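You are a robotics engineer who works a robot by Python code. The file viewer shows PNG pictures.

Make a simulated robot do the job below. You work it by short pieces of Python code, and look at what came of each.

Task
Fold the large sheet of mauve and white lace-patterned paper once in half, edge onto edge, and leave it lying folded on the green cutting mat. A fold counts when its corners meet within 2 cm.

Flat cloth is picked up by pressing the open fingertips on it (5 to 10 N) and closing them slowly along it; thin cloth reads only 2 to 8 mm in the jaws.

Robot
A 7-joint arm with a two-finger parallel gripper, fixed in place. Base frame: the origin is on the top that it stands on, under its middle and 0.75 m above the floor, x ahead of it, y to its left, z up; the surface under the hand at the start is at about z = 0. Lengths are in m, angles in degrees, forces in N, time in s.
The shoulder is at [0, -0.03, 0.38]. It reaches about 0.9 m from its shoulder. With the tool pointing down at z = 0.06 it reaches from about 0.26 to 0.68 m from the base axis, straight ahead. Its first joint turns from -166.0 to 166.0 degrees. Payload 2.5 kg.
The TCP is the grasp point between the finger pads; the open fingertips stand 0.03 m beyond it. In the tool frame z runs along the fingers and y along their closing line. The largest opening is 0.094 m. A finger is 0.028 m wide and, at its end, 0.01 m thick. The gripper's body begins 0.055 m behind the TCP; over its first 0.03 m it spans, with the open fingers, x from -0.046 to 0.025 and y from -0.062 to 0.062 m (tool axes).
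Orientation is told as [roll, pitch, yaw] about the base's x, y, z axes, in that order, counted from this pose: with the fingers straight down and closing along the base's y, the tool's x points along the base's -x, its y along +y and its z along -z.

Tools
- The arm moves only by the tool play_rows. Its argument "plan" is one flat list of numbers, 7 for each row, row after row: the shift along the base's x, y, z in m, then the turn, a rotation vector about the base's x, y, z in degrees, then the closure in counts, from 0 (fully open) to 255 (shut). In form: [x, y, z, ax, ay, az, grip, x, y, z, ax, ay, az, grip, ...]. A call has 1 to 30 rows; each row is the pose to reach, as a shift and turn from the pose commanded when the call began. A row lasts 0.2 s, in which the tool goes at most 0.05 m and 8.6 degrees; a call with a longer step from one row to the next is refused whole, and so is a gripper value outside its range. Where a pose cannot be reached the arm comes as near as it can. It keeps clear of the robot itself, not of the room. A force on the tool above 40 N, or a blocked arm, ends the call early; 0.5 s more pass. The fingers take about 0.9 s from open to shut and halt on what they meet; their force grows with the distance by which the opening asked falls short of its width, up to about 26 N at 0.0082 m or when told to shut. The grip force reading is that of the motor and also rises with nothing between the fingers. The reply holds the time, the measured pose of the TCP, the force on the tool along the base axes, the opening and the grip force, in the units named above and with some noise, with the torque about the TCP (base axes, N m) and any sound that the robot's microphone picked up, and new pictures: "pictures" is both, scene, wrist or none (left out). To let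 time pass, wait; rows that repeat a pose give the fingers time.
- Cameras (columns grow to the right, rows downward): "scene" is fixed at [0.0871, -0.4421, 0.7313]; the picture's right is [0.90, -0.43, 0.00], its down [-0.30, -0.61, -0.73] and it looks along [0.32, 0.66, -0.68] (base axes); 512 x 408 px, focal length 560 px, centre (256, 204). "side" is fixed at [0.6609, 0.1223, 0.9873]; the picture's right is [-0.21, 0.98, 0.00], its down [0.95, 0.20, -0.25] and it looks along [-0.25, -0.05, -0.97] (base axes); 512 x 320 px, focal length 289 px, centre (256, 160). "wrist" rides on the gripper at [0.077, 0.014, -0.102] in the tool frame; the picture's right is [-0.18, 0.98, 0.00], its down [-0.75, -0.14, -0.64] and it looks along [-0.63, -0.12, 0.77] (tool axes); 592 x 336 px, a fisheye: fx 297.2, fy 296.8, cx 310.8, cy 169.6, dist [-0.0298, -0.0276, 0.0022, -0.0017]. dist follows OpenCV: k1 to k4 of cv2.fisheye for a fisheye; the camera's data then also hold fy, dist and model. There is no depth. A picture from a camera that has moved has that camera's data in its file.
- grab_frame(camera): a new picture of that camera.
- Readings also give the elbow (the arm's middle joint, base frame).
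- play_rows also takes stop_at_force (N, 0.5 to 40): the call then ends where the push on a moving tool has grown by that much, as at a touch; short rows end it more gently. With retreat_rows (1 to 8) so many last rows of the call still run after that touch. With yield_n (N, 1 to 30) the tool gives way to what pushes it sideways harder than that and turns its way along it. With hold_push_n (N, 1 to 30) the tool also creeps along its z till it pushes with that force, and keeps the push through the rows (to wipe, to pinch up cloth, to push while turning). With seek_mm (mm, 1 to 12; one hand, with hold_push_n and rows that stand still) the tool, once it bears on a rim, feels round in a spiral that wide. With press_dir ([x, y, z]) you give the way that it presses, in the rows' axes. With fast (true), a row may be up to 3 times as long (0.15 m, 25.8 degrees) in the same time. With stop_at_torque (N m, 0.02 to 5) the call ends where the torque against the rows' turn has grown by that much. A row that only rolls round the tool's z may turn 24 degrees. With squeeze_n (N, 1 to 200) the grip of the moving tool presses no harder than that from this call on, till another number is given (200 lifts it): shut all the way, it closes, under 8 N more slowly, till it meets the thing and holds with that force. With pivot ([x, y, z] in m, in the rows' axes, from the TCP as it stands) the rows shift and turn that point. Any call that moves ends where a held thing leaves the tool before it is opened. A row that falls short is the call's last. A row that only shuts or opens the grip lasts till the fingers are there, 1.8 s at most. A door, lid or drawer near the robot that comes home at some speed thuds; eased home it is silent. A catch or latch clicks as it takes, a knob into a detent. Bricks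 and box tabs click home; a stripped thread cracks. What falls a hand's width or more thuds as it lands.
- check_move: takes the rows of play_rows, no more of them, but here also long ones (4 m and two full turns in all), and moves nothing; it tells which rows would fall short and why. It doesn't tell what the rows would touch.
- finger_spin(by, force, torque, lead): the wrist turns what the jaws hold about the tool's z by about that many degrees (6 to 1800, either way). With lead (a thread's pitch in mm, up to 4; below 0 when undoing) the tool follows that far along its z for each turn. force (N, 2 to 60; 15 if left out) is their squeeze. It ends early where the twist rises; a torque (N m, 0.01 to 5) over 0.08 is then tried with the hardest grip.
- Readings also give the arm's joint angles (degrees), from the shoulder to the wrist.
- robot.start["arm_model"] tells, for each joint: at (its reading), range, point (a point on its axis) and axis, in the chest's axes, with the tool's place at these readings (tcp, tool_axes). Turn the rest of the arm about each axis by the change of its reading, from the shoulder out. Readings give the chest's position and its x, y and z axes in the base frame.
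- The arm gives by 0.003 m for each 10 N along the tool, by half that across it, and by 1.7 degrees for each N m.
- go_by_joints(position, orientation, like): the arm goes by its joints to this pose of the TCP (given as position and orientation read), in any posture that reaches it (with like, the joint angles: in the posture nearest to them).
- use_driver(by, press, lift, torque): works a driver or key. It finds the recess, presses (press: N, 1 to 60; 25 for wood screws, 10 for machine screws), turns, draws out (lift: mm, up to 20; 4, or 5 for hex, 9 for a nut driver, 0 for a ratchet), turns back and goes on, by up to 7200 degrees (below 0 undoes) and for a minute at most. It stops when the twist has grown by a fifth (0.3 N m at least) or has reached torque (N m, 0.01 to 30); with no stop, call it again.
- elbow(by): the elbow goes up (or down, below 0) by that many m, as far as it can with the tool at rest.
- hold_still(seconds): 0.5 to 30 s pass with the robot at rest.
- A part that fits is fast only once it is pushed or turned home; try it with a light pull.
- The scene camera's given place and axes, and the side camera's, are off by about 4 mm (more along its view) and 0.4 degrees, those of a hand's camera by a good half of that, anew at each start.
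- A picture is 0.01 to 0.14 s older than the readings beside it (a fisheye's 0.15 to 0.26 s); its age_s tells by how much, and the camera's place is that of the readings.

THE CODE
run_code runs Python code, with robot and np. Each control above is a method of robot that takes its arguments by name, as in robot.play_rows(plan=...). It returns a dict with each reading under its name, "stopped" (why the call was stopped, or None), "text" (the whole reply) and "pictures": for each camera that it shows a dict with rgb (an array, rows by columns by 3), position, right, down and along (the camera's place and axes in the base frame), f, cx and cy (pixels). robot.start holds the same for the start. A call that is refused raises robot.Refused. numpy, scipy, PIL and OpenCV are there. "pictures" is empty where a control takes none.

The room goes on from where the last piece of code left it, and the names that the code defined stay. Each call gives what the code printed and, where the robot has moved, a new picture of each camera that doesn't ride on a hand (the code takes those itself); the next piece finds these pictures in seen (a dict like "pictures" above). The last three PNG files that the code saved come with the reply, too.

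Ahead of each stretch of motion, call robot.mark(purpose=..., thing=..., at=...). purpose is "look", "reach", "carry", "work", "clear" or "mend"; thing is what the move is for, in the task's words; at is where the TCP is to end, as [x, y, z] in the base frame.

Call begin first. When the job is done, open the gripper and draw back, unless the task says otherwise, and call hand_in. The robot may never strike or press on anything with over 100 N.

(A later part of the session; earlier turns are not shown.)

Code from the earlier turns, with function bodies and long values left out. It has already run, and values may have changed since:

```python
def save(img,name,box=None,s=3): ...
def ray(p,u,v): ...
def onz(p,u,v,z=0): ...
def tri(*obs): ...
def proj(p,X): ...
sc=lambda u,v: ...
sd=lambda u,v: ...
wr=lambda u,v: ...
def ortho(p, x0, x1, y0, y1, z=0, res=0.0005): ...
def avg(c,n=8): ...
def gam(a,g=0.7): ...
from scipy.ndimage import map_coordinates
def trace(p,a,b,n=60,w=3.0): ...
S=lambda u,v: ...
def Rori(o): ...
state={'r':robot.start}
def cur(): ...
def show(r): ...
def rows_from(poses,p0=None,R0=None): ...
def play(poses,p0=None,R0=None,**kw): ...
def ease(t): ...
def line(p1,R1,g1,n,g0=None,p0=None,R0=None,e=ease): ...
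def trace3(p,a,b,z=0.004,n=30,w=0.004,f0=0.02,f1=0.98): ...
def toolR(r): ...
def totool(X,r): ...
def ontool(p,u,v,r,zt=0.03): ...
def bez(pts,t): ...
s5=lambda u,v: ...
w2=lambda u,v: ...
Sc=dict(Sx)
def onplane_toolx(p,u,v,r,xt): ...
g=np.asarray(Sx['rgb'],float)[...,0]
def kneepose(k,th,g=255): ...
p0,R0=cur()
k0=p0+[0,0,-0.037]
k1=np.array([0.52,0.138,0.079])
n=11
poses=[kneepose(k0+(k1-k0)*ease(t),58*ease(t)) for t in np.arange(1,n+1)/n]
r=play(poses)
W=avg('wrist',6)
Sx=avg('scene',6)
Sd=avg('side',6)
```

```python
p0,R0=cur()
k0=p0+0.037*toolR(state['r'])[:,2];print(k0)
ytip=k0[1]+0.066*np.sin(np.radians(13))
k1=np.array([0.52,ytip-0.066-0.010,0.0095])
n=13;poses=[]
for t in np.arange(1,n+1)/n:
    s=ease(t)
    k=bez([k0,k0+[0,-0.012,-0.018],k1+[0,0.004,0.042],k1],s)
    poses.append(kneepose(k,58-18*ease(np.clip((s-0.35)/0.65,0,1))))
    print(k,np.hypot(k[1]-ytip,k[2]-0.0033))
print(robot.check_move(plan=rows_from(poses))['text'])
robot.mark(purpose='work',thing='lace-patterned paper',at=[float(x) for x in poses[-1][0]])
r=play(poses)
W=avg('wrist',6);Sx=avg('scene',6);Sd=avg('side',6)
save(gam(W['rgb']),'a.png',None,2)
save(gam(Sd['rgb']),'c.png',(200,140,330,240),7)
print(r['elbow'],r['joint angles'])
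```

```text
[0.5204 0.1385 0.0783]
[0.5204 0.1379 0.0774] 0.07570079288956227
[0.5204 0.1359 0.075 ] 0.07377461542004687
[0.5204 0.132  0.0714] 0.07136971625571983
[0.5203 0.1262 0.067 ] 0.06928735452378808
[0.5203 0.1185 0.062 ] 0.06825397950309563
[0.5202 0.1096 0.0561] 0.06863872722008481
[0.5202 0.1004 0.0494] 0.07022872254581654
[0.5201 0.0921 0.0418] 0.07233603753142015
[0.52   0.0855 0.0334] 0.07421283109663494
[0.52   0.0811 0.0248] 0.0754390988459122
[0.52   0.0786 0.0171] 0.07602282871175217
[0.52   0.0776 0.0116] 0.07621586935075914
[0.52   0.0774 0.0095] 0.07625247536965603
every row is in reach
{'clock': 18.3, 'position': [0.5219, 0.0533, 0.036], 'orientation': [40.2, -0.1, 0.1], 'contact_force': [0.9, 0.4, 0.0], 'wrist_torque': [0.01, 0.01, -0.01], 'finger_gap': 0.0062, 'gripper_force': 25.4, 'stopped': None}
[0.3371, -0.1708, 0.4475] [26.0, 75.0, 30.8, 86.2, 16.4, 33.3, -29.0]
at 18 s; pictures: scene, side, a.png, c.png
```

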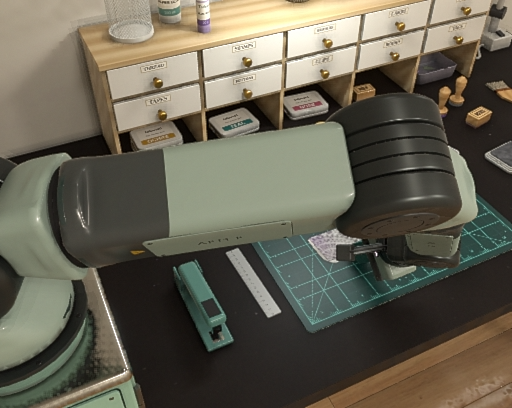

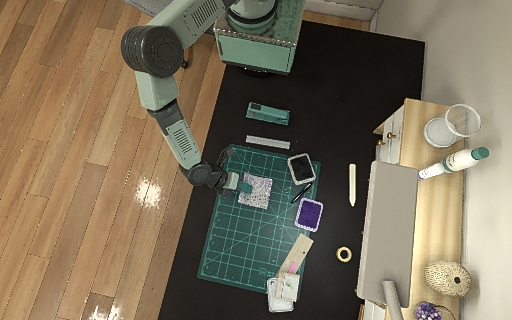

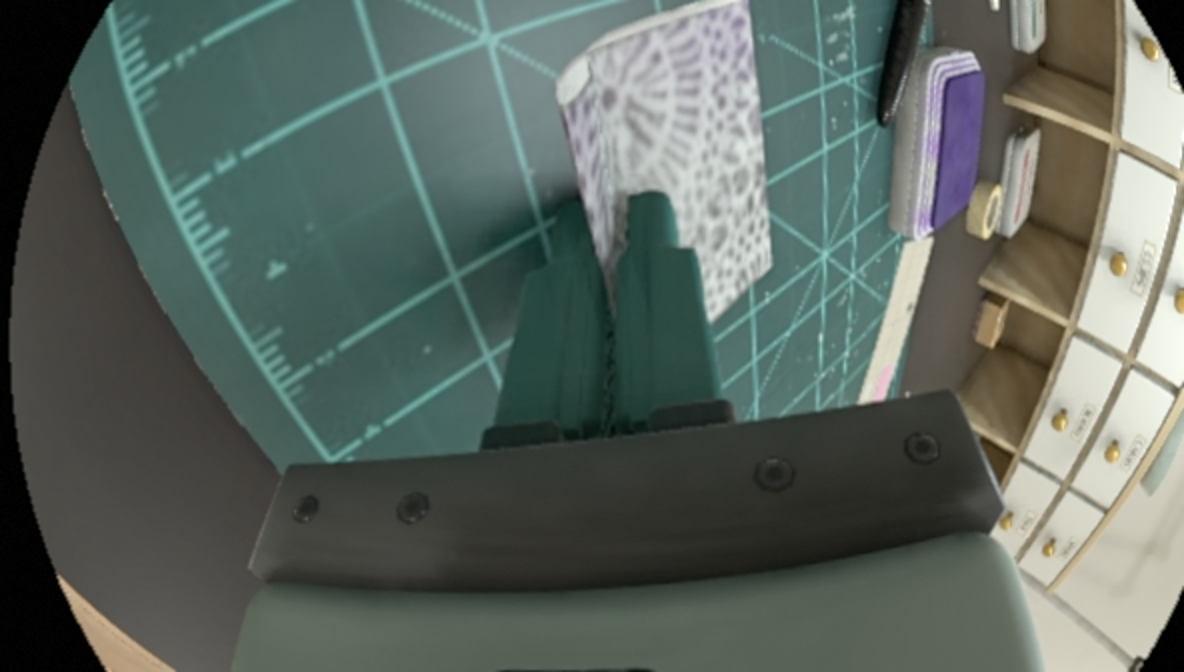

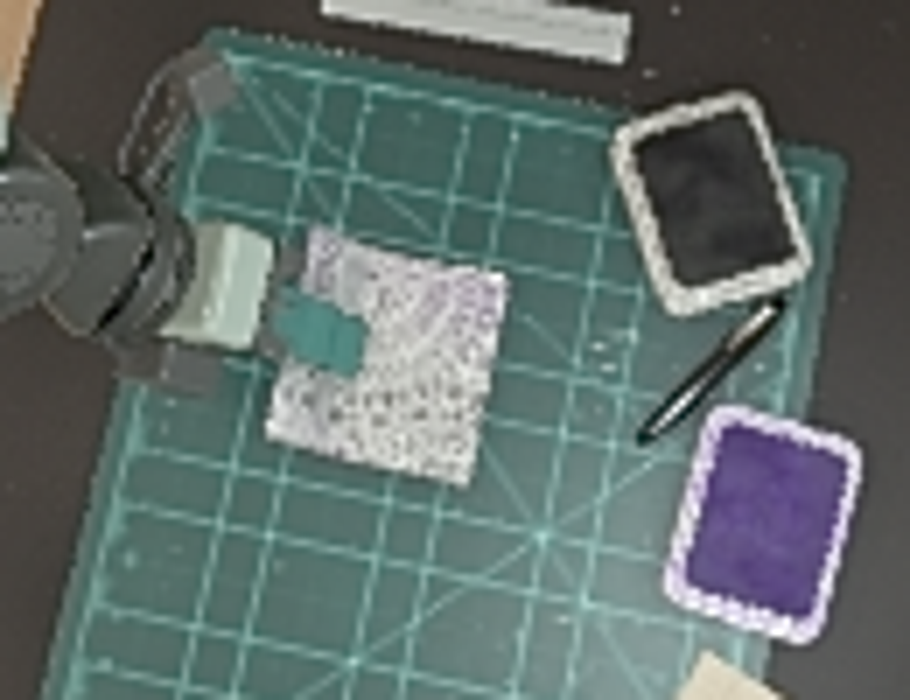

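```python
p0,R0=cur()
k0=p0+0.037*toolR(state['r'])[:,2];k1=np.array([0.52,0.055,0.080])
n=10;poses=[]
for t in np.arange(1,n+1)/n:
    s=ease(t)
    k=bez([k0,k0+[0,0,0.05],k1+[0,0.008,0],k1],s)
    poses.append(kneepose(k,40.2*(1-ease(np.clip((t-0.1)/0.9,0,1)))))
print(robot.check_move(plan=rows_from(poses+[kneepose([0.52,0.04,0.08],-30),kneepose([0.52,0.025,0.08],-58),kneepose([0.52,0.085,0.011],-45)]))['text'])
robot.mark(purpose='work',thing='lace-patterned paper',at=[float(x) for x in poses[-1][0]])
r=play(poses)
W=avg('wrist',6);Sx=avg('scene',6);Sd=avg('side',6)
save(gam(W['rgb']),'a.png',None,2)
save(gam(Sx['rgb']),'b.png',(280,150,480,330),5)
print(r['elbow'],r['joint angles'])
```

```text
every row is in reach
{'clock': 20.6, 'position': [0.5179, 0.0527, 0.119], 'orientation': [0.0, -0.3, -0.2], 'contact_force': [0.9, 0.5, -0.3], 'wrist_torque': [0.01, -0.01, 0.0], 'finger_gap': 0.0062, 'gripper_force': 25.7, 'stopped': None}
[0.3074, 0.0283, 0.572] [-11.2, 52.6, -2.8, 93.6, 4.0, 33.7, 6.4]
at 21 s; pictures: scene, side, a.png, b.png
```

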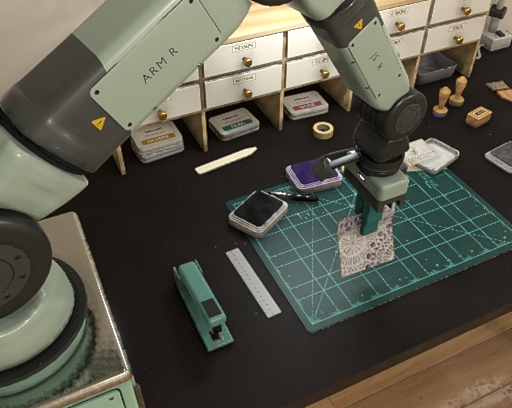

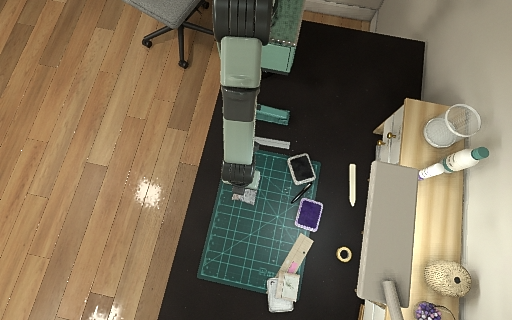

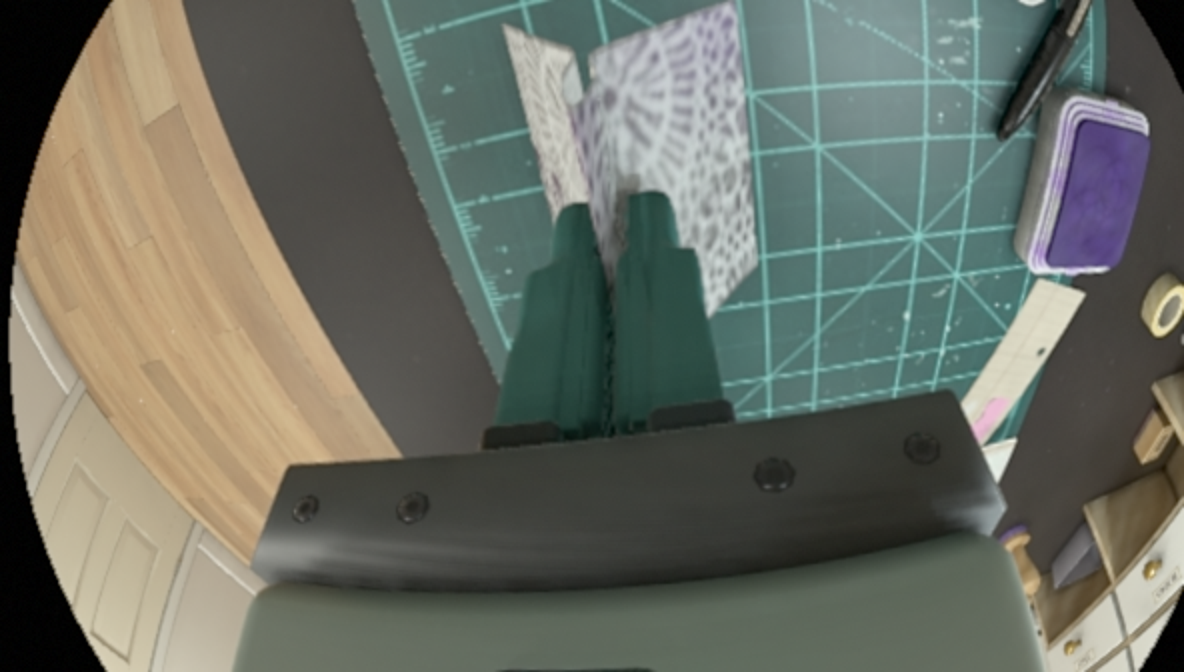

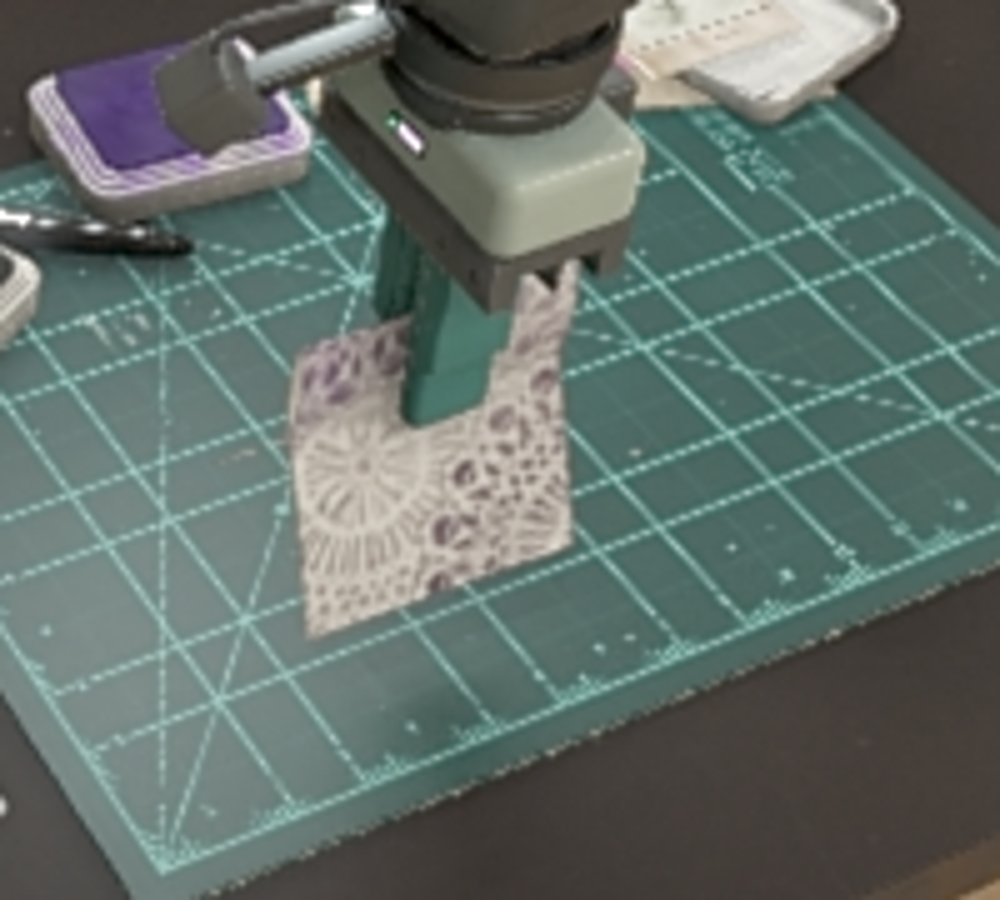

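```python
r=state['r']
Sc=dict(Sx);Sc['position']=np.array(Sx['position'])+np.array([-0.0028,0.0032,0])
s5=lambda u,v:(Sc,280+u/5,150+v/5)
for n,(a,b) in dict(C=(w2(502,23),s5(310,640)),apex=(w2(575,108),s5(297,358)),kneeC=(w2(573,52),s5(293,455))).items():
    X,e=tri(a,b);print(n,X,totool(X,r),np.round(e,4))
for n,(u,v) in dict(B=(572,543),apexfar=(578,262)).items(): print(n,onplane_toolx(Sc,280+u/5,150+v/5,r,-0.0512))
save(gam(W['rgb']),'a.png',(230,0,390,160),6)
Sx=avg('scene',16)
save(gam(Sx['rgb']),'b.png',(325,195,410,285),11)
```

```text
C [0.4626 0.0255 0.0256] [ 0.0557 -0.0273  0.0931] [0.0005 0.0005]
apex [0.4671 0.0565 0.1253] [ 0.0508  0.0036 -0.0066] [0.0023 0.0023]
kneeC [0.4666 0.0531 0.0846] [0.0514 0.0002 0.0341] [0.0008 0.0008]
B [-0.0512 -0.0233  0.1028]
apexfar [-0.0512  0.0033 -0.005 ]
at 21 s; pictures: a.png, b.png
```

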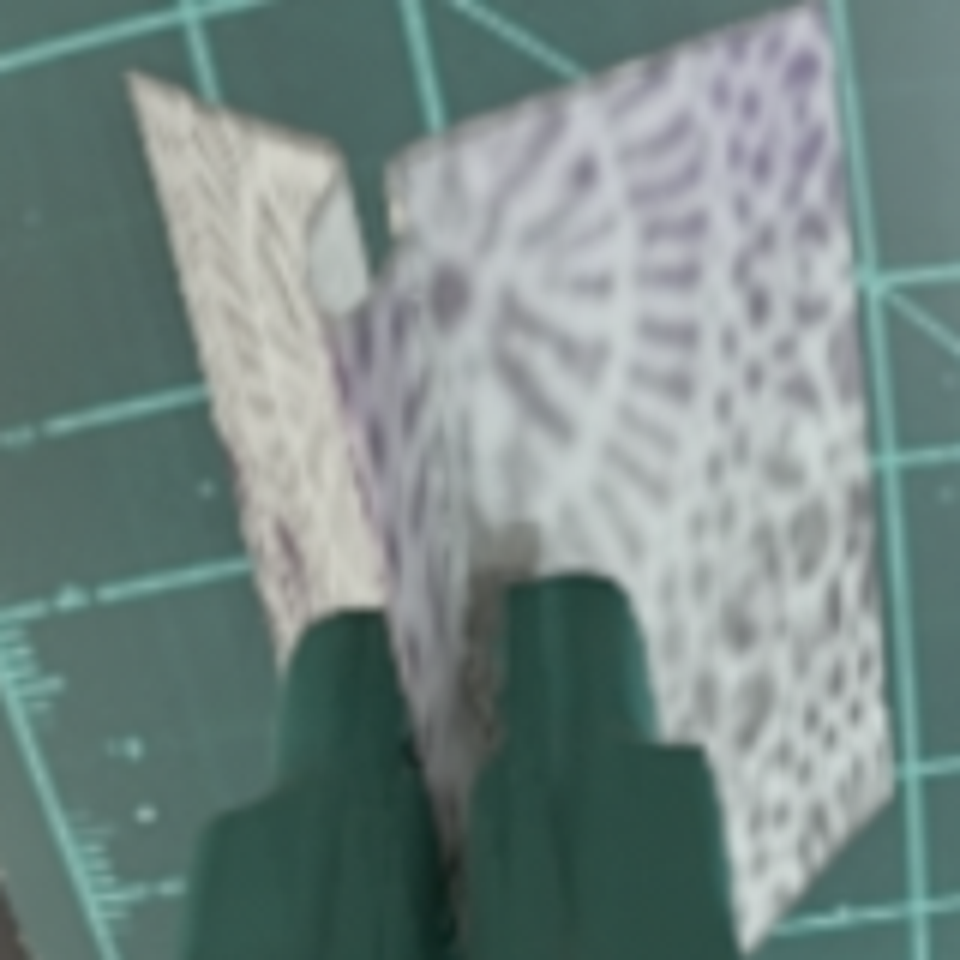

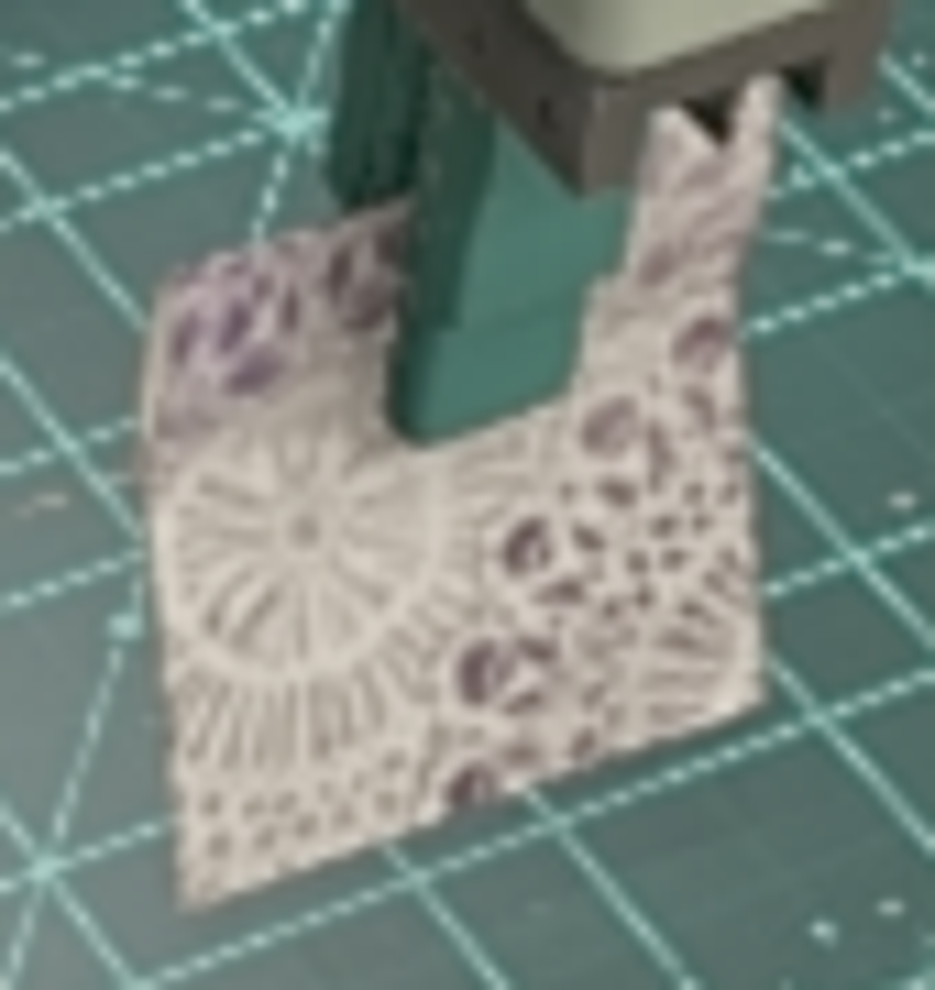

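```python
from scipy.interpolate import PchipInterpolator as Pch
p0,R0=cur()
k0=p0+0.037*toolR(state['r'])[:,2];print(k0)
T=[-0.01,0,5,8,11,14,17,20,20.01]
Y=[k0[1],k0[1],0.028,0.030,0.062,0.088,0.097,0.099,0.099]
Z=[k0[2],k0[2],0.081,0.072,0.055,0.030,0.012,0.008,0.008]
TH=[0,0,-36,-50,-50,-40,-20,-9,-9]
poses=[kneepose([0.52,float(Pch(T,Y)(i)),float(Pch(T,Z)(i))],float(Pch(T,TH)(i))) for i in range(1,21)]
pl=np.array(rows_from(poses)).reshape(-1,7);print(np.abs(np.diff(np.vstack([np.zeros(7),pl]),axis=0)).max(0))
print(robot.check_move(plan=rows_from(poses))['text'])
```

```text
[0.5181 0.0527 0.082 ]
[  0.0021   0.013    0.0072   9.3731   0.3049   0.1925 255.    ]
every row is in reach
at 21 s; pictures: scene, side
```

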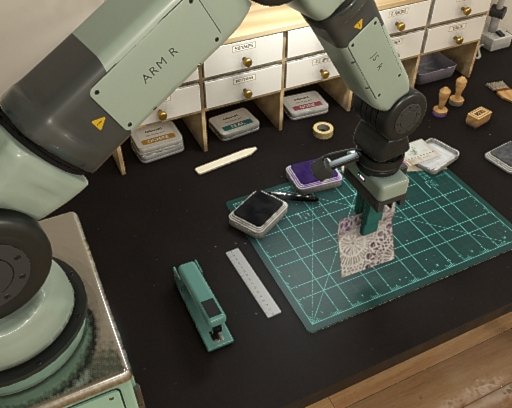

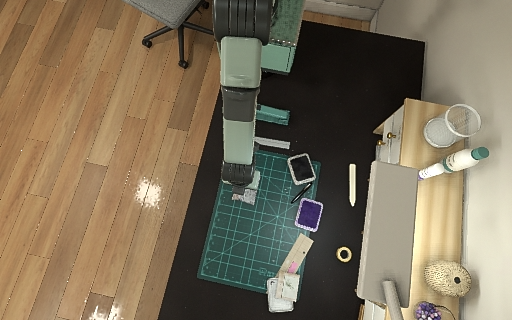

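```python
T=[-0.01,0,6,9,12,15,18,22,22.01]
poses=[kneepose([0.52,float(Pch(T,Y)(i)),float(Pch(T,Z)(i))],float(Pch(T,TH)(i))) for i in range(1,23)]
pl=np.array(rows_from(poses)).reshape(-1,7);print(np.abs(np.diff(np.vstack([np.zeros(7),pl]),axis=0)).max(0))
robot.mark(purpose='work',thing='lace-patterned paper',at=[float(x) for x in poses[-1][0]])
r=play(poses)
W=avg('wrist',6);Sx=avg('scene',6);Sd=avg('side',6)
save(gam(W['rgb']),'a.png',None,2)
save(gam(Sx['rgb']),'b.png',(280,150,480,330),5)
print(r['elbow'],r['joint angles'])
```

```text
[  0.0021   0.013    0.0072   7.9475   0.3034   0.1949 255.    ]
{'clock': 25.5, 'position': [0.5191, 0.1067, 0.0448], 'orientation': [-9.3, 0.2, 0.2], 'contact_force': [-0.5, 0.5, 0.6], 'wrist_torque': [-0.02, 0.0, -0.01], 'finger_gap': 0.0062, 'gripper_force': 26.2, 'stopped': None}
[0.3194, 0.1058, 0.5021] [-24.1, 65.0, -9.2, 83.9, -0.6, 34.9, 20.2]
at 25 s; pictures: scene, side, a.png, b.png
```

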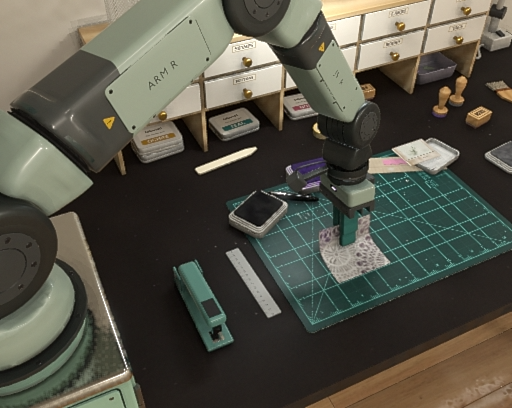

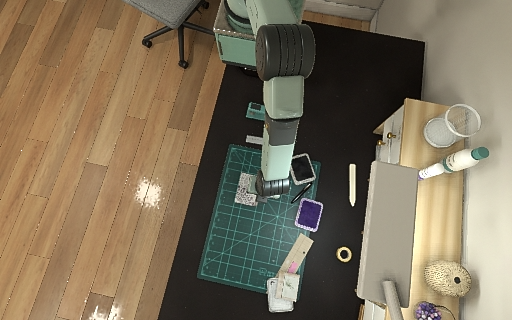

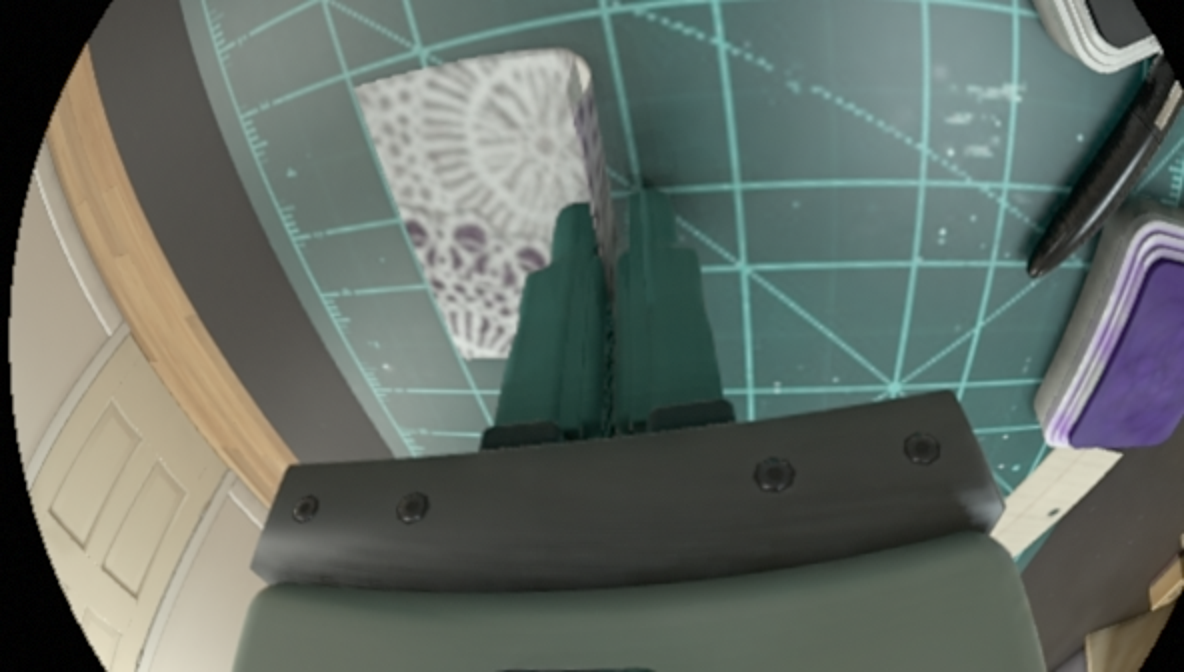

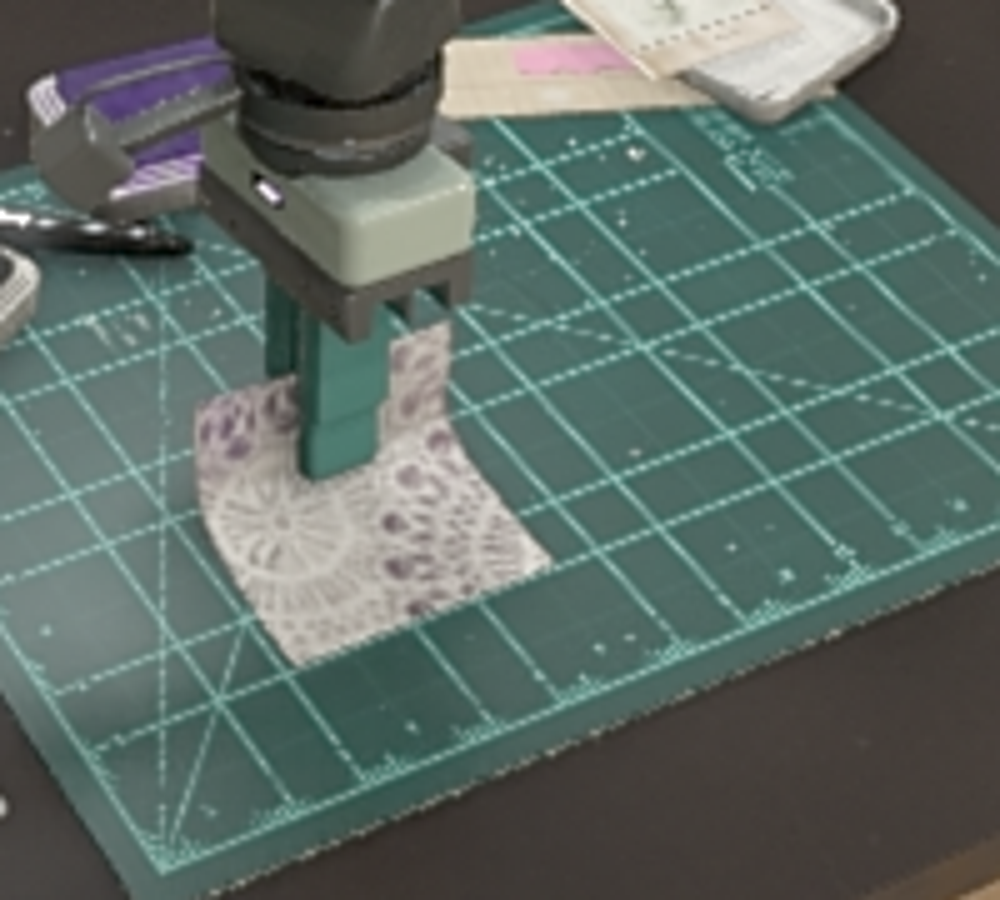

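```python
p0,R0=cur()
k0=p0+0.037*toolR(state['r'])[:,2];k1=np.array([0.52,0.118,0.083])
n=8;poses=[]
for t in np.arange(1,n+1)/n:
    s=ease(t)
    k=bez([k0,k0+[0,0,0.05],k1+[0,-0.008,0],k1],s)
    poses.append(kneepose(k,-9.3*(1-s)))
robot.mark(purpose='work',thing='lace-patterned paper',at=[float(x) for x in poses[-1][0]])
r=play(poses)
W=avg('wrist',6);Sx=avg('scene',10)
save(gam(W['rgb']),'a.png',(200,0,420,200),5)
save(gam(Sx['rgb']),'b.png',(280,150,440,290),7)
```

```text
{'clock': 27.4, 'position': [0.52, 0.1173, 0.1187], 'orientation': [-0.1, 0.0, -0.2], 'contact_force': [0.5, 1.0, -0.6], 'wrist_torque': [-0.03, 0.02, 0.01], 'finger_gap': 0.006, 'gripper_force': 26.2, 'stopped': None}
at 27 s; pictures: scene, side, a.png, b.png
```

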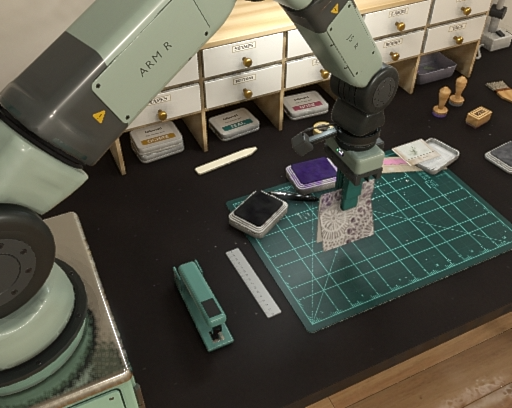

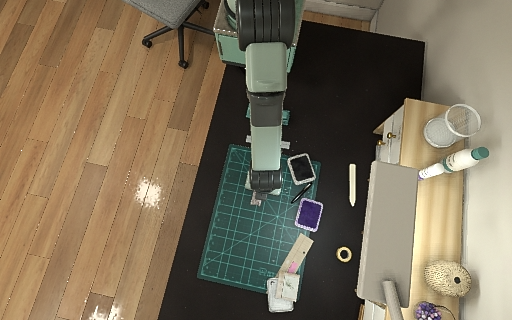

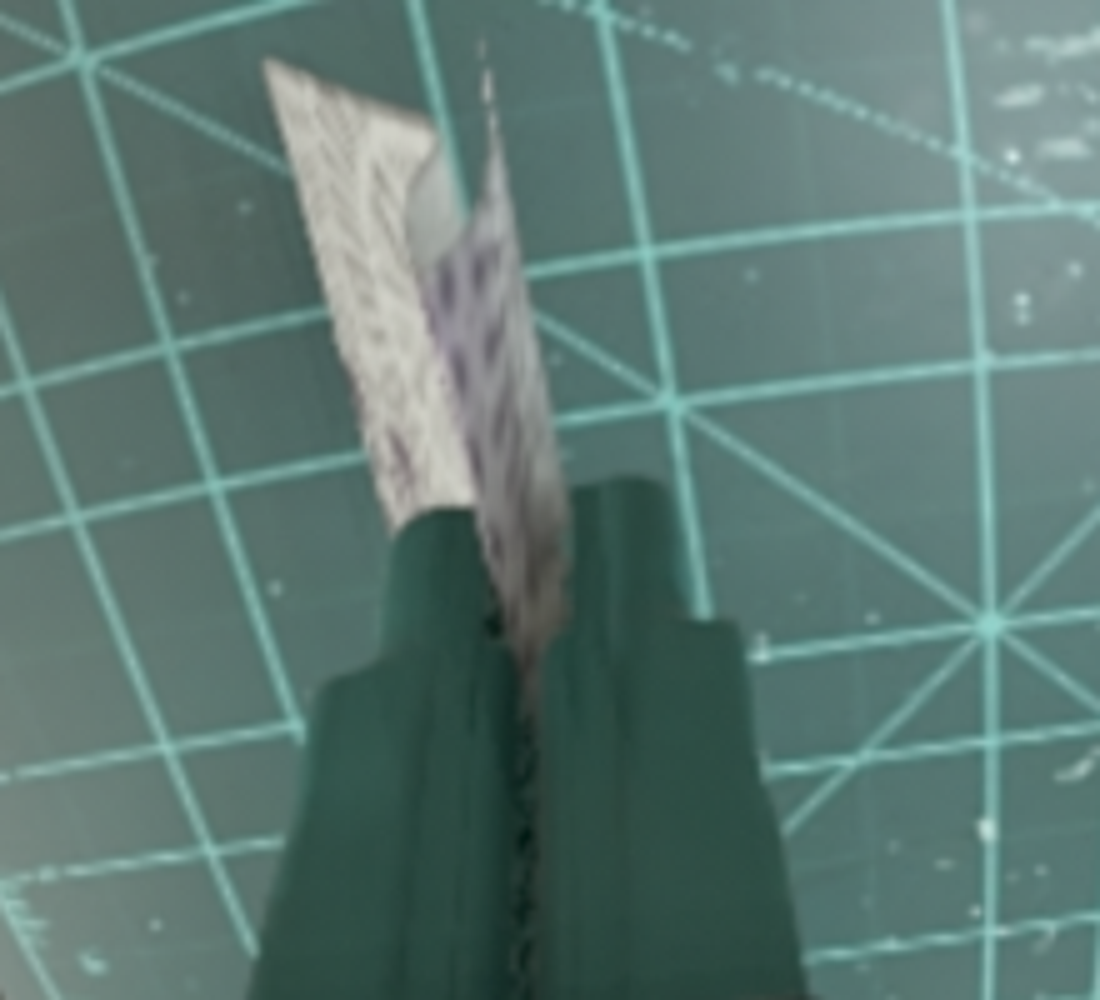

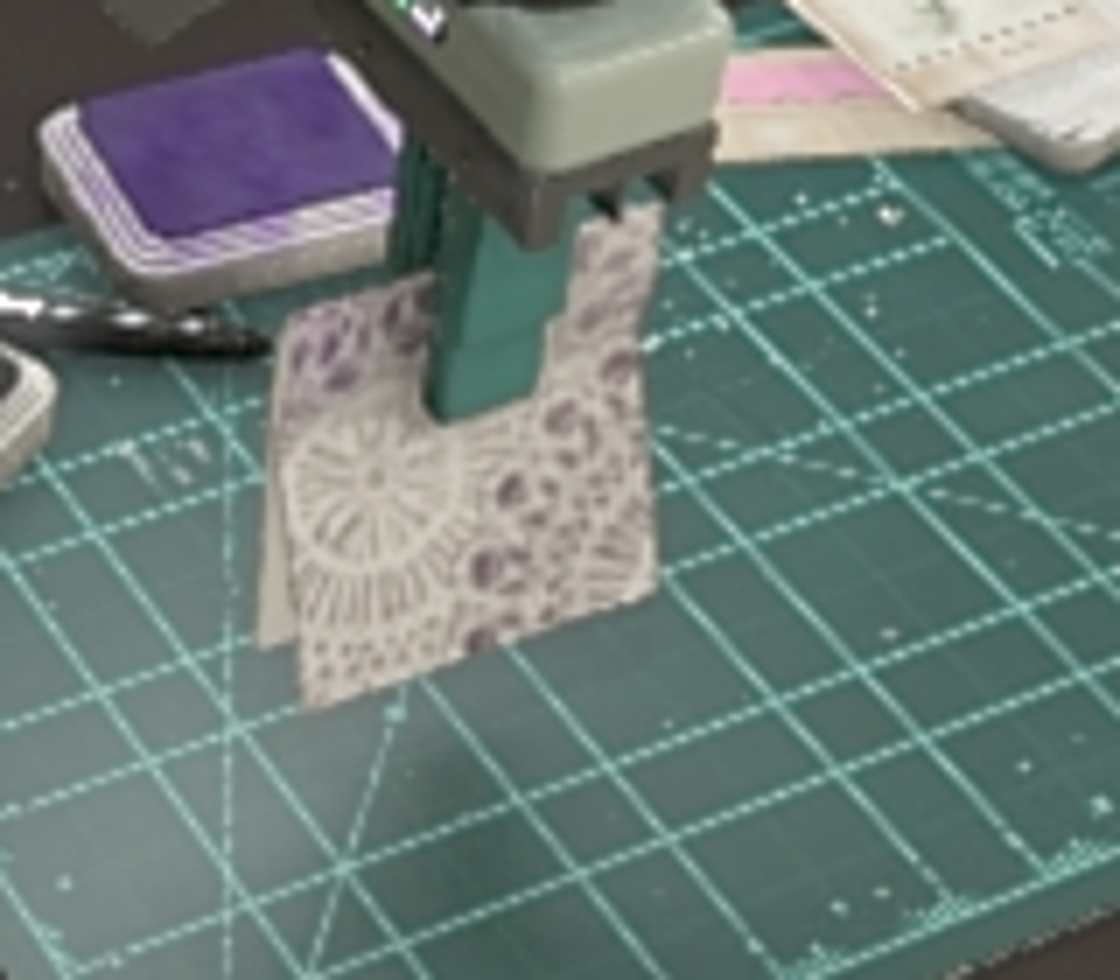

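```python
p0,R0=cur()
k0=p0+0.037*toolR(state['r'])[:,2];print(k0)
T=[-0.01,0,4,7,10,13,16,19,20,24,29,29.01]
Y=[k0[1],k0[1],0.130,0.125,0.094,0.070,0.062,0.060,0.060,0.058,0.055,0.055]
Z=[k0[2],k0[2],0.081,0.071,0.054,0.030,0.012,0.008,0.008,0.012,0.0145,0.0145]
TH=[0,0,22,33,33,28,16,8,8,30,56,56]
poses=[kneepose([0.52,float(Pch(T,Y)(i)),float(Pch(T,Z)(i))],float(Pch(T,TH)(i))) for i in range(1,30)]
pl=np.array(rows_from(poses)).reshape(-1,7);print(np.abs(np.diff(np.vstack([np.zeros(7),pl]),axis=0)).max(0))
print(robot.check_move(plan=rows_from(poses))['text'])
robot.mark(purpose='carry',thing='lace-patterned paper',at=[float(x) for x in poses[-1][0]])
r=play(poses)
W=avg('wrist',6);Sd=avg('side',6)
save(gam(W['rgb']),'a.png',None,2)
save(gam(Sd['rgb']),'c.png',(190,140,320,240),7)
```

```text
[0.52   0.1172 0.0817]
[  0.       0.0123   0.0079   7.2901   0.0127   0.2    255.    ]
every row is in reach
{'clock': 33.6, 'position': [0.5208, 0.0244, 0.0356], 'orientation': [55.9, -0.3, -0.1], 'contact_force': [0.3, 0.4, -0.6], 'wrist_torque': [-0.03, 0.01, -0.02], 'finger_gap': 0.006, 'gripper_force': 25.7, 'stopped': None}
at 34 s; pictures: scene, side, a.png, c.png
```

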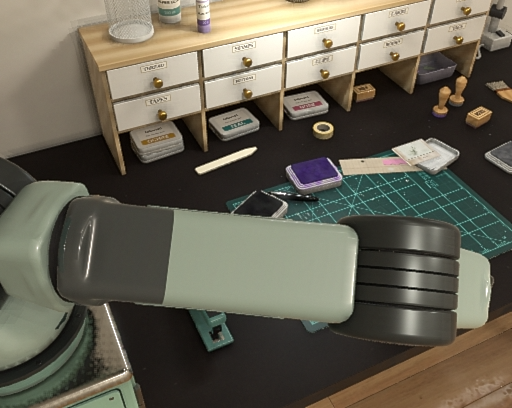

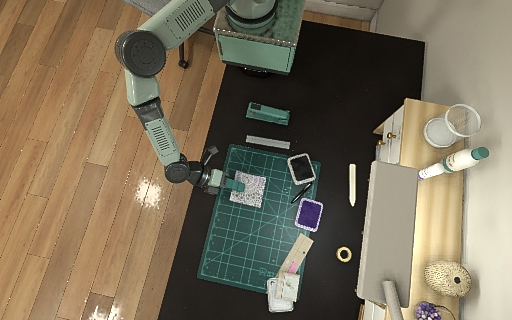

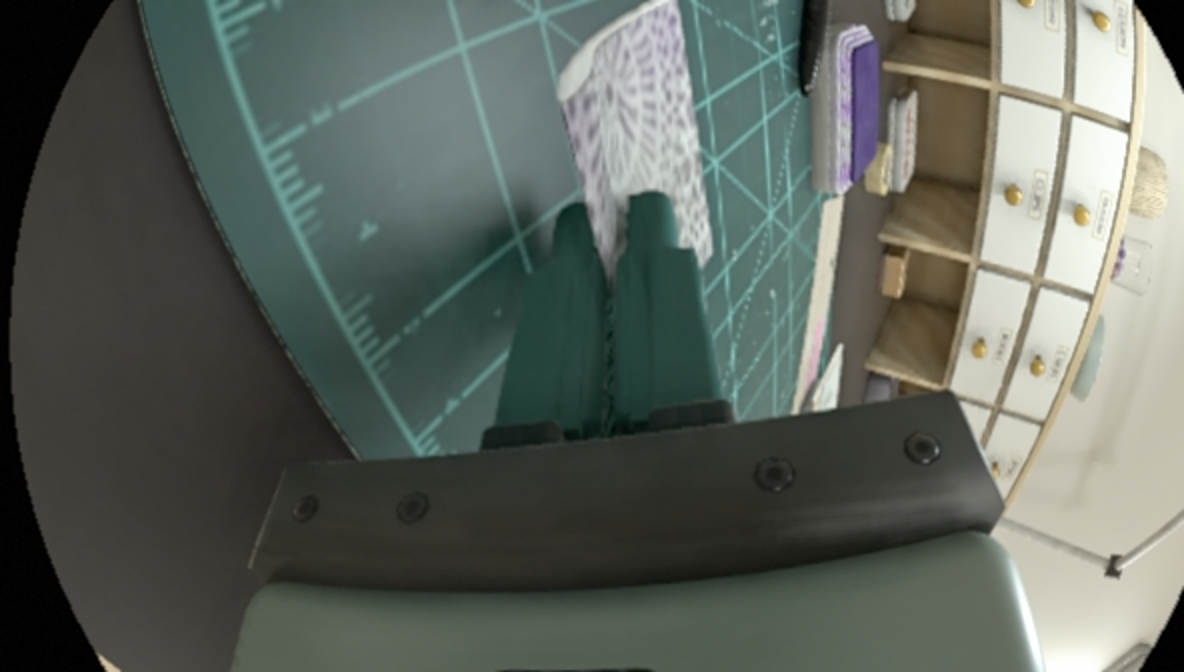

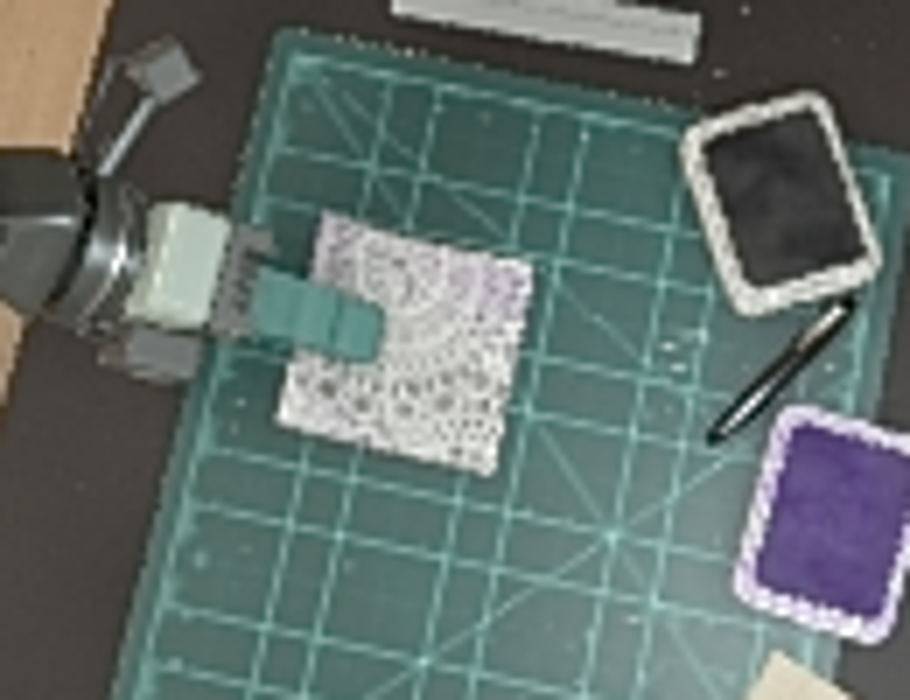

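```python
p0,R0=cur();ty=toolR(state['r'])[:,1]
gs=[232,212,192,172,155,145]
gap=lambda g:0.094*(1-g/255)
poses=[(p0+ty*max(0,(gap(g)-0.006))/2,R0,g) for g in gs]
robot.mark(purpose='clear',thing='lace-patterned paper',at=[float(x) for x in poses[-1][0]])
r=play(poses)
W=avg('wrist',6);Sd=avg('side',6)
save(gam(W['rgb']),'a.png',None,2)
save(gam(Sd['rgb']),'c.png',(190,140,320,240),7)
```

```text
{'clock': 35.0, 'position': [0.5204, 0.0343, 0.0494], 'orientation': [56.2, -0.1, 0.4], 'contact_force': [-0.8, -0.2, -0.2], 'wrist_torque': [-0.02, 0.02, 0.01], 'finger_gap': 0.0404, 'gripper_force': 0.1, 'stopped': None}
at 35 s; pictures: scene, side, a.png, c.png
```

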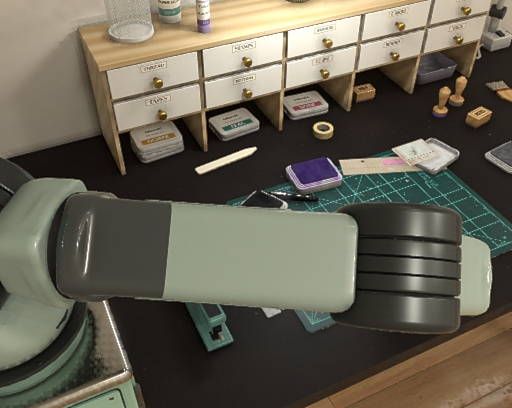

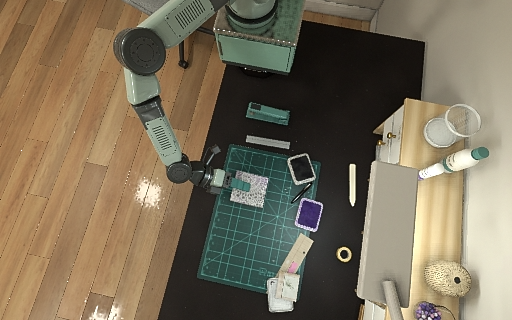

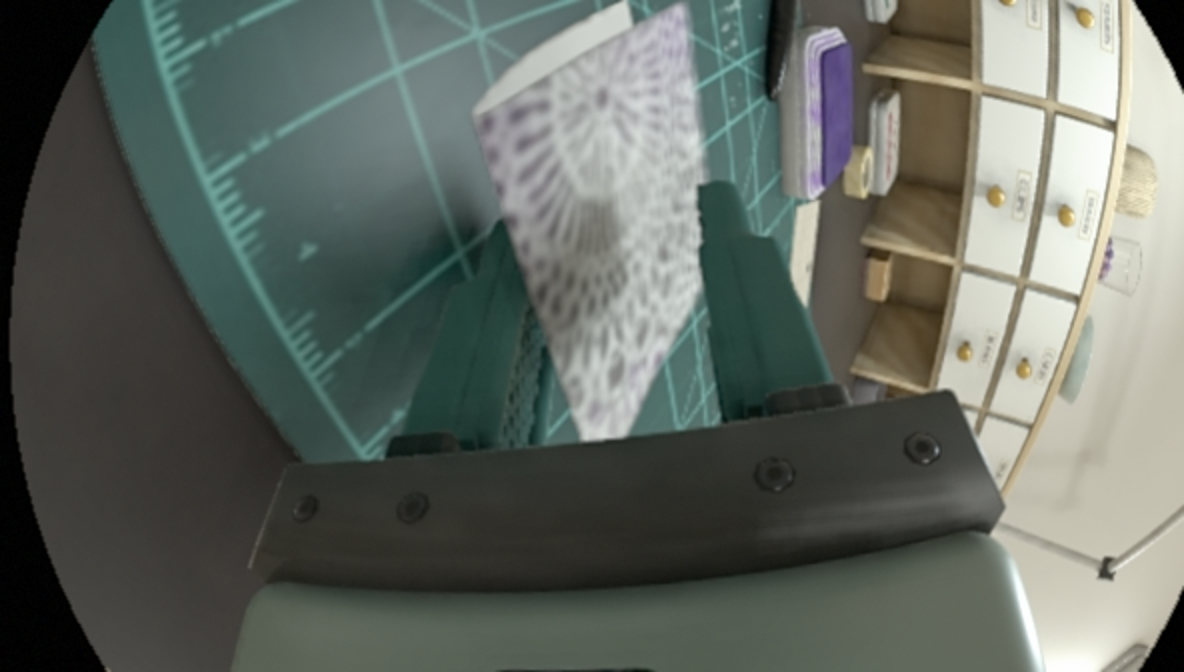

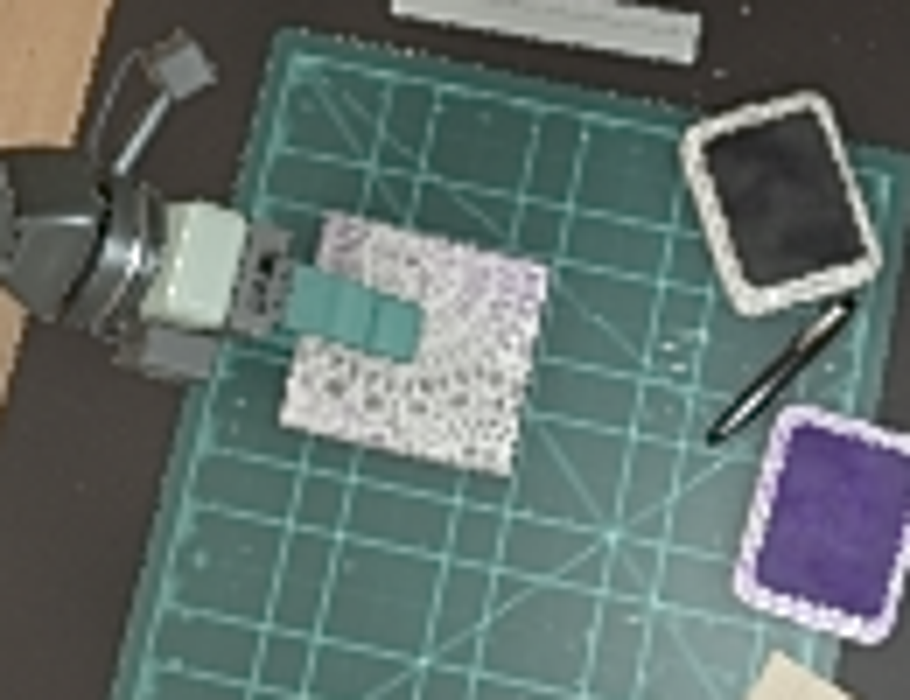

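```python
p0,R0=cur()
T=[-0.01,0,4,7,11,15,19,19.01]
X=[p0[0],p0[0],0.5204,0.520,0.508,0.489,0.482,0.482]
Y=[p0[1],p0[1],0.006,-0.016,-0.012,0.016,0.028,0.028]
Z=[p0[2],p0[2],0.049,0.053,0.080,0.080,0.066,0.066]
TH=[56.2,56.2,56.2,55,34,8,0,0]
G=[145,145,145,145,175,240,255,255]
f=lambda A,i:float(Pch(T,A)(i))
poses=[(np.array([f(X,i),f(Y,i),f(Z,i)]),Rori([f(TH,i),0,0]),min(255,round(f(G,i)))) for i in range(1,20)]
pl=np.array(rows_from(poses)).reshape(-1,7);print(np.abs(np.diff(np.vstack([np.zeros(7),pl]),axis=0)).max(0))
robot.mark(purpose='clear',thing='lace-patterned paper',at=[float(x) for x in poses[-1][0]])
r=play(poses)
W=avg('wrist',6);Sx=avg('scene',10);Sd=avg('side',6)
save(gam(W['rgb']),'a.png',None,2)
save(gam(Sx['rgb']),'b.png',(280,180,440,320),7)
```

```text
[  0.0055   0.0093   0.0091   7.6186   0.1      0.4    145.    ]
{'clock': 39.3, 'position': [0.4825, 0.0273, 0.067], 'orientation': [0.1, -0.4, -0.2], 'contact_force': [0.2, 0.4, -0.4], 'wrist_torque': [0.04, 0.03, -0.02], 'finger_gap': 0.0001, 'gripper_force': 20.8, 'stopped': None}
at 39 s; pictures: scene, side, a.png, b.png
```

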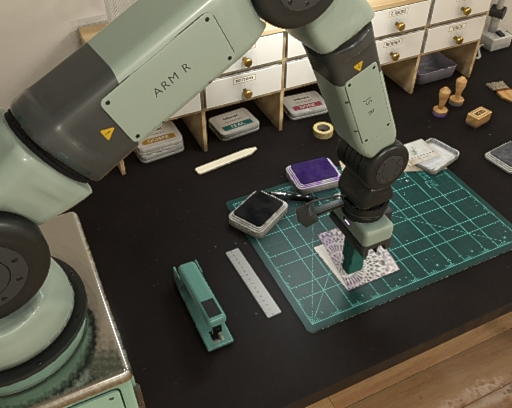

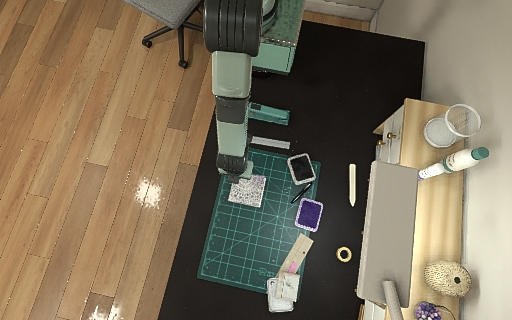

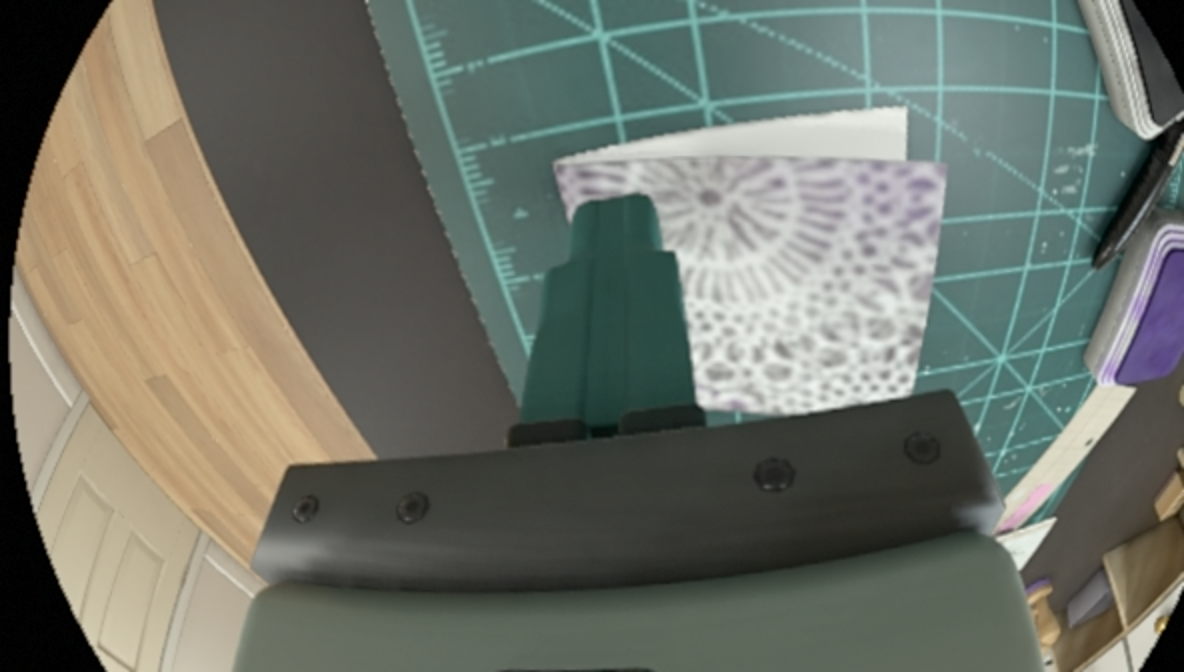

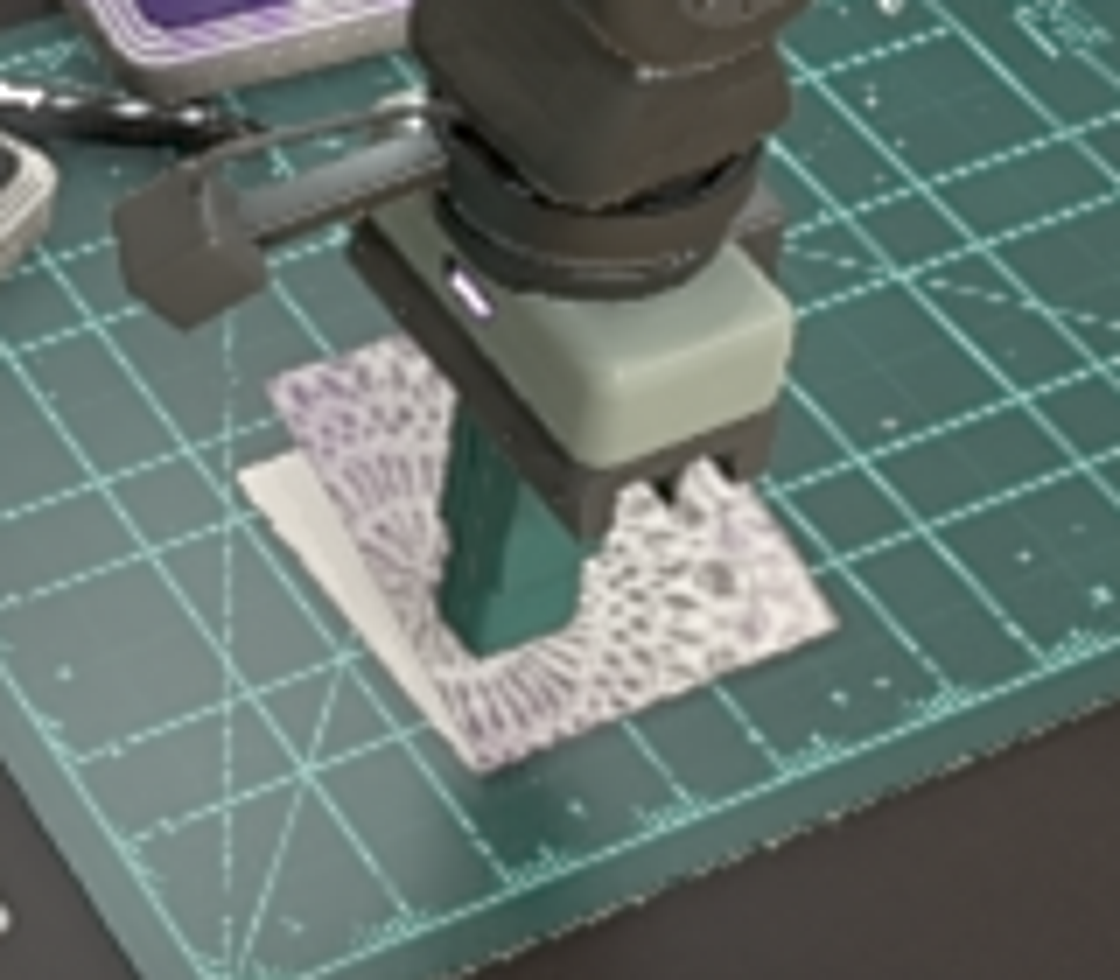

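```python
Sc=dict(Sx);Sc['position']=np.array(Sx['position'])+np.array([-0.0028,0.0032,0])
s7=lambda u,v:(Sc,280+u/7,180+v/7)
res={}
for n,(a,b) in dict(C=(w2(907,107),s7(235,473)),D=(w2(947,164),s7(265,385)),cr=(w2(553,161),s7(478,776))).items():
    X,e=tri(a,b);res[n]=X;print(n,X,np.round(e,4))
print('gap',np.linalg.norm(res['C']-res['D']))
print(onz(*s7(840,627),0.005),onz(*s7(478,776),0.005),onz(*w2(553,161),0.005))
```

```text
C [0.4655 0.119  0.0051] [0.0008 0.0008]
D [0.4691 0.1153 0.0392] [0.0009 0.0009]
cr [0.467  0.0096 0.0087] [0.0009 0.0009]
gap 0.034499322088032316
[0.5712 0.0124 0.005 ] [0.4679 0.0118 0.005 ] [0.4693 0.0087 0.005 ]
at 39 s; pictures: none, as the robot has not moved
```

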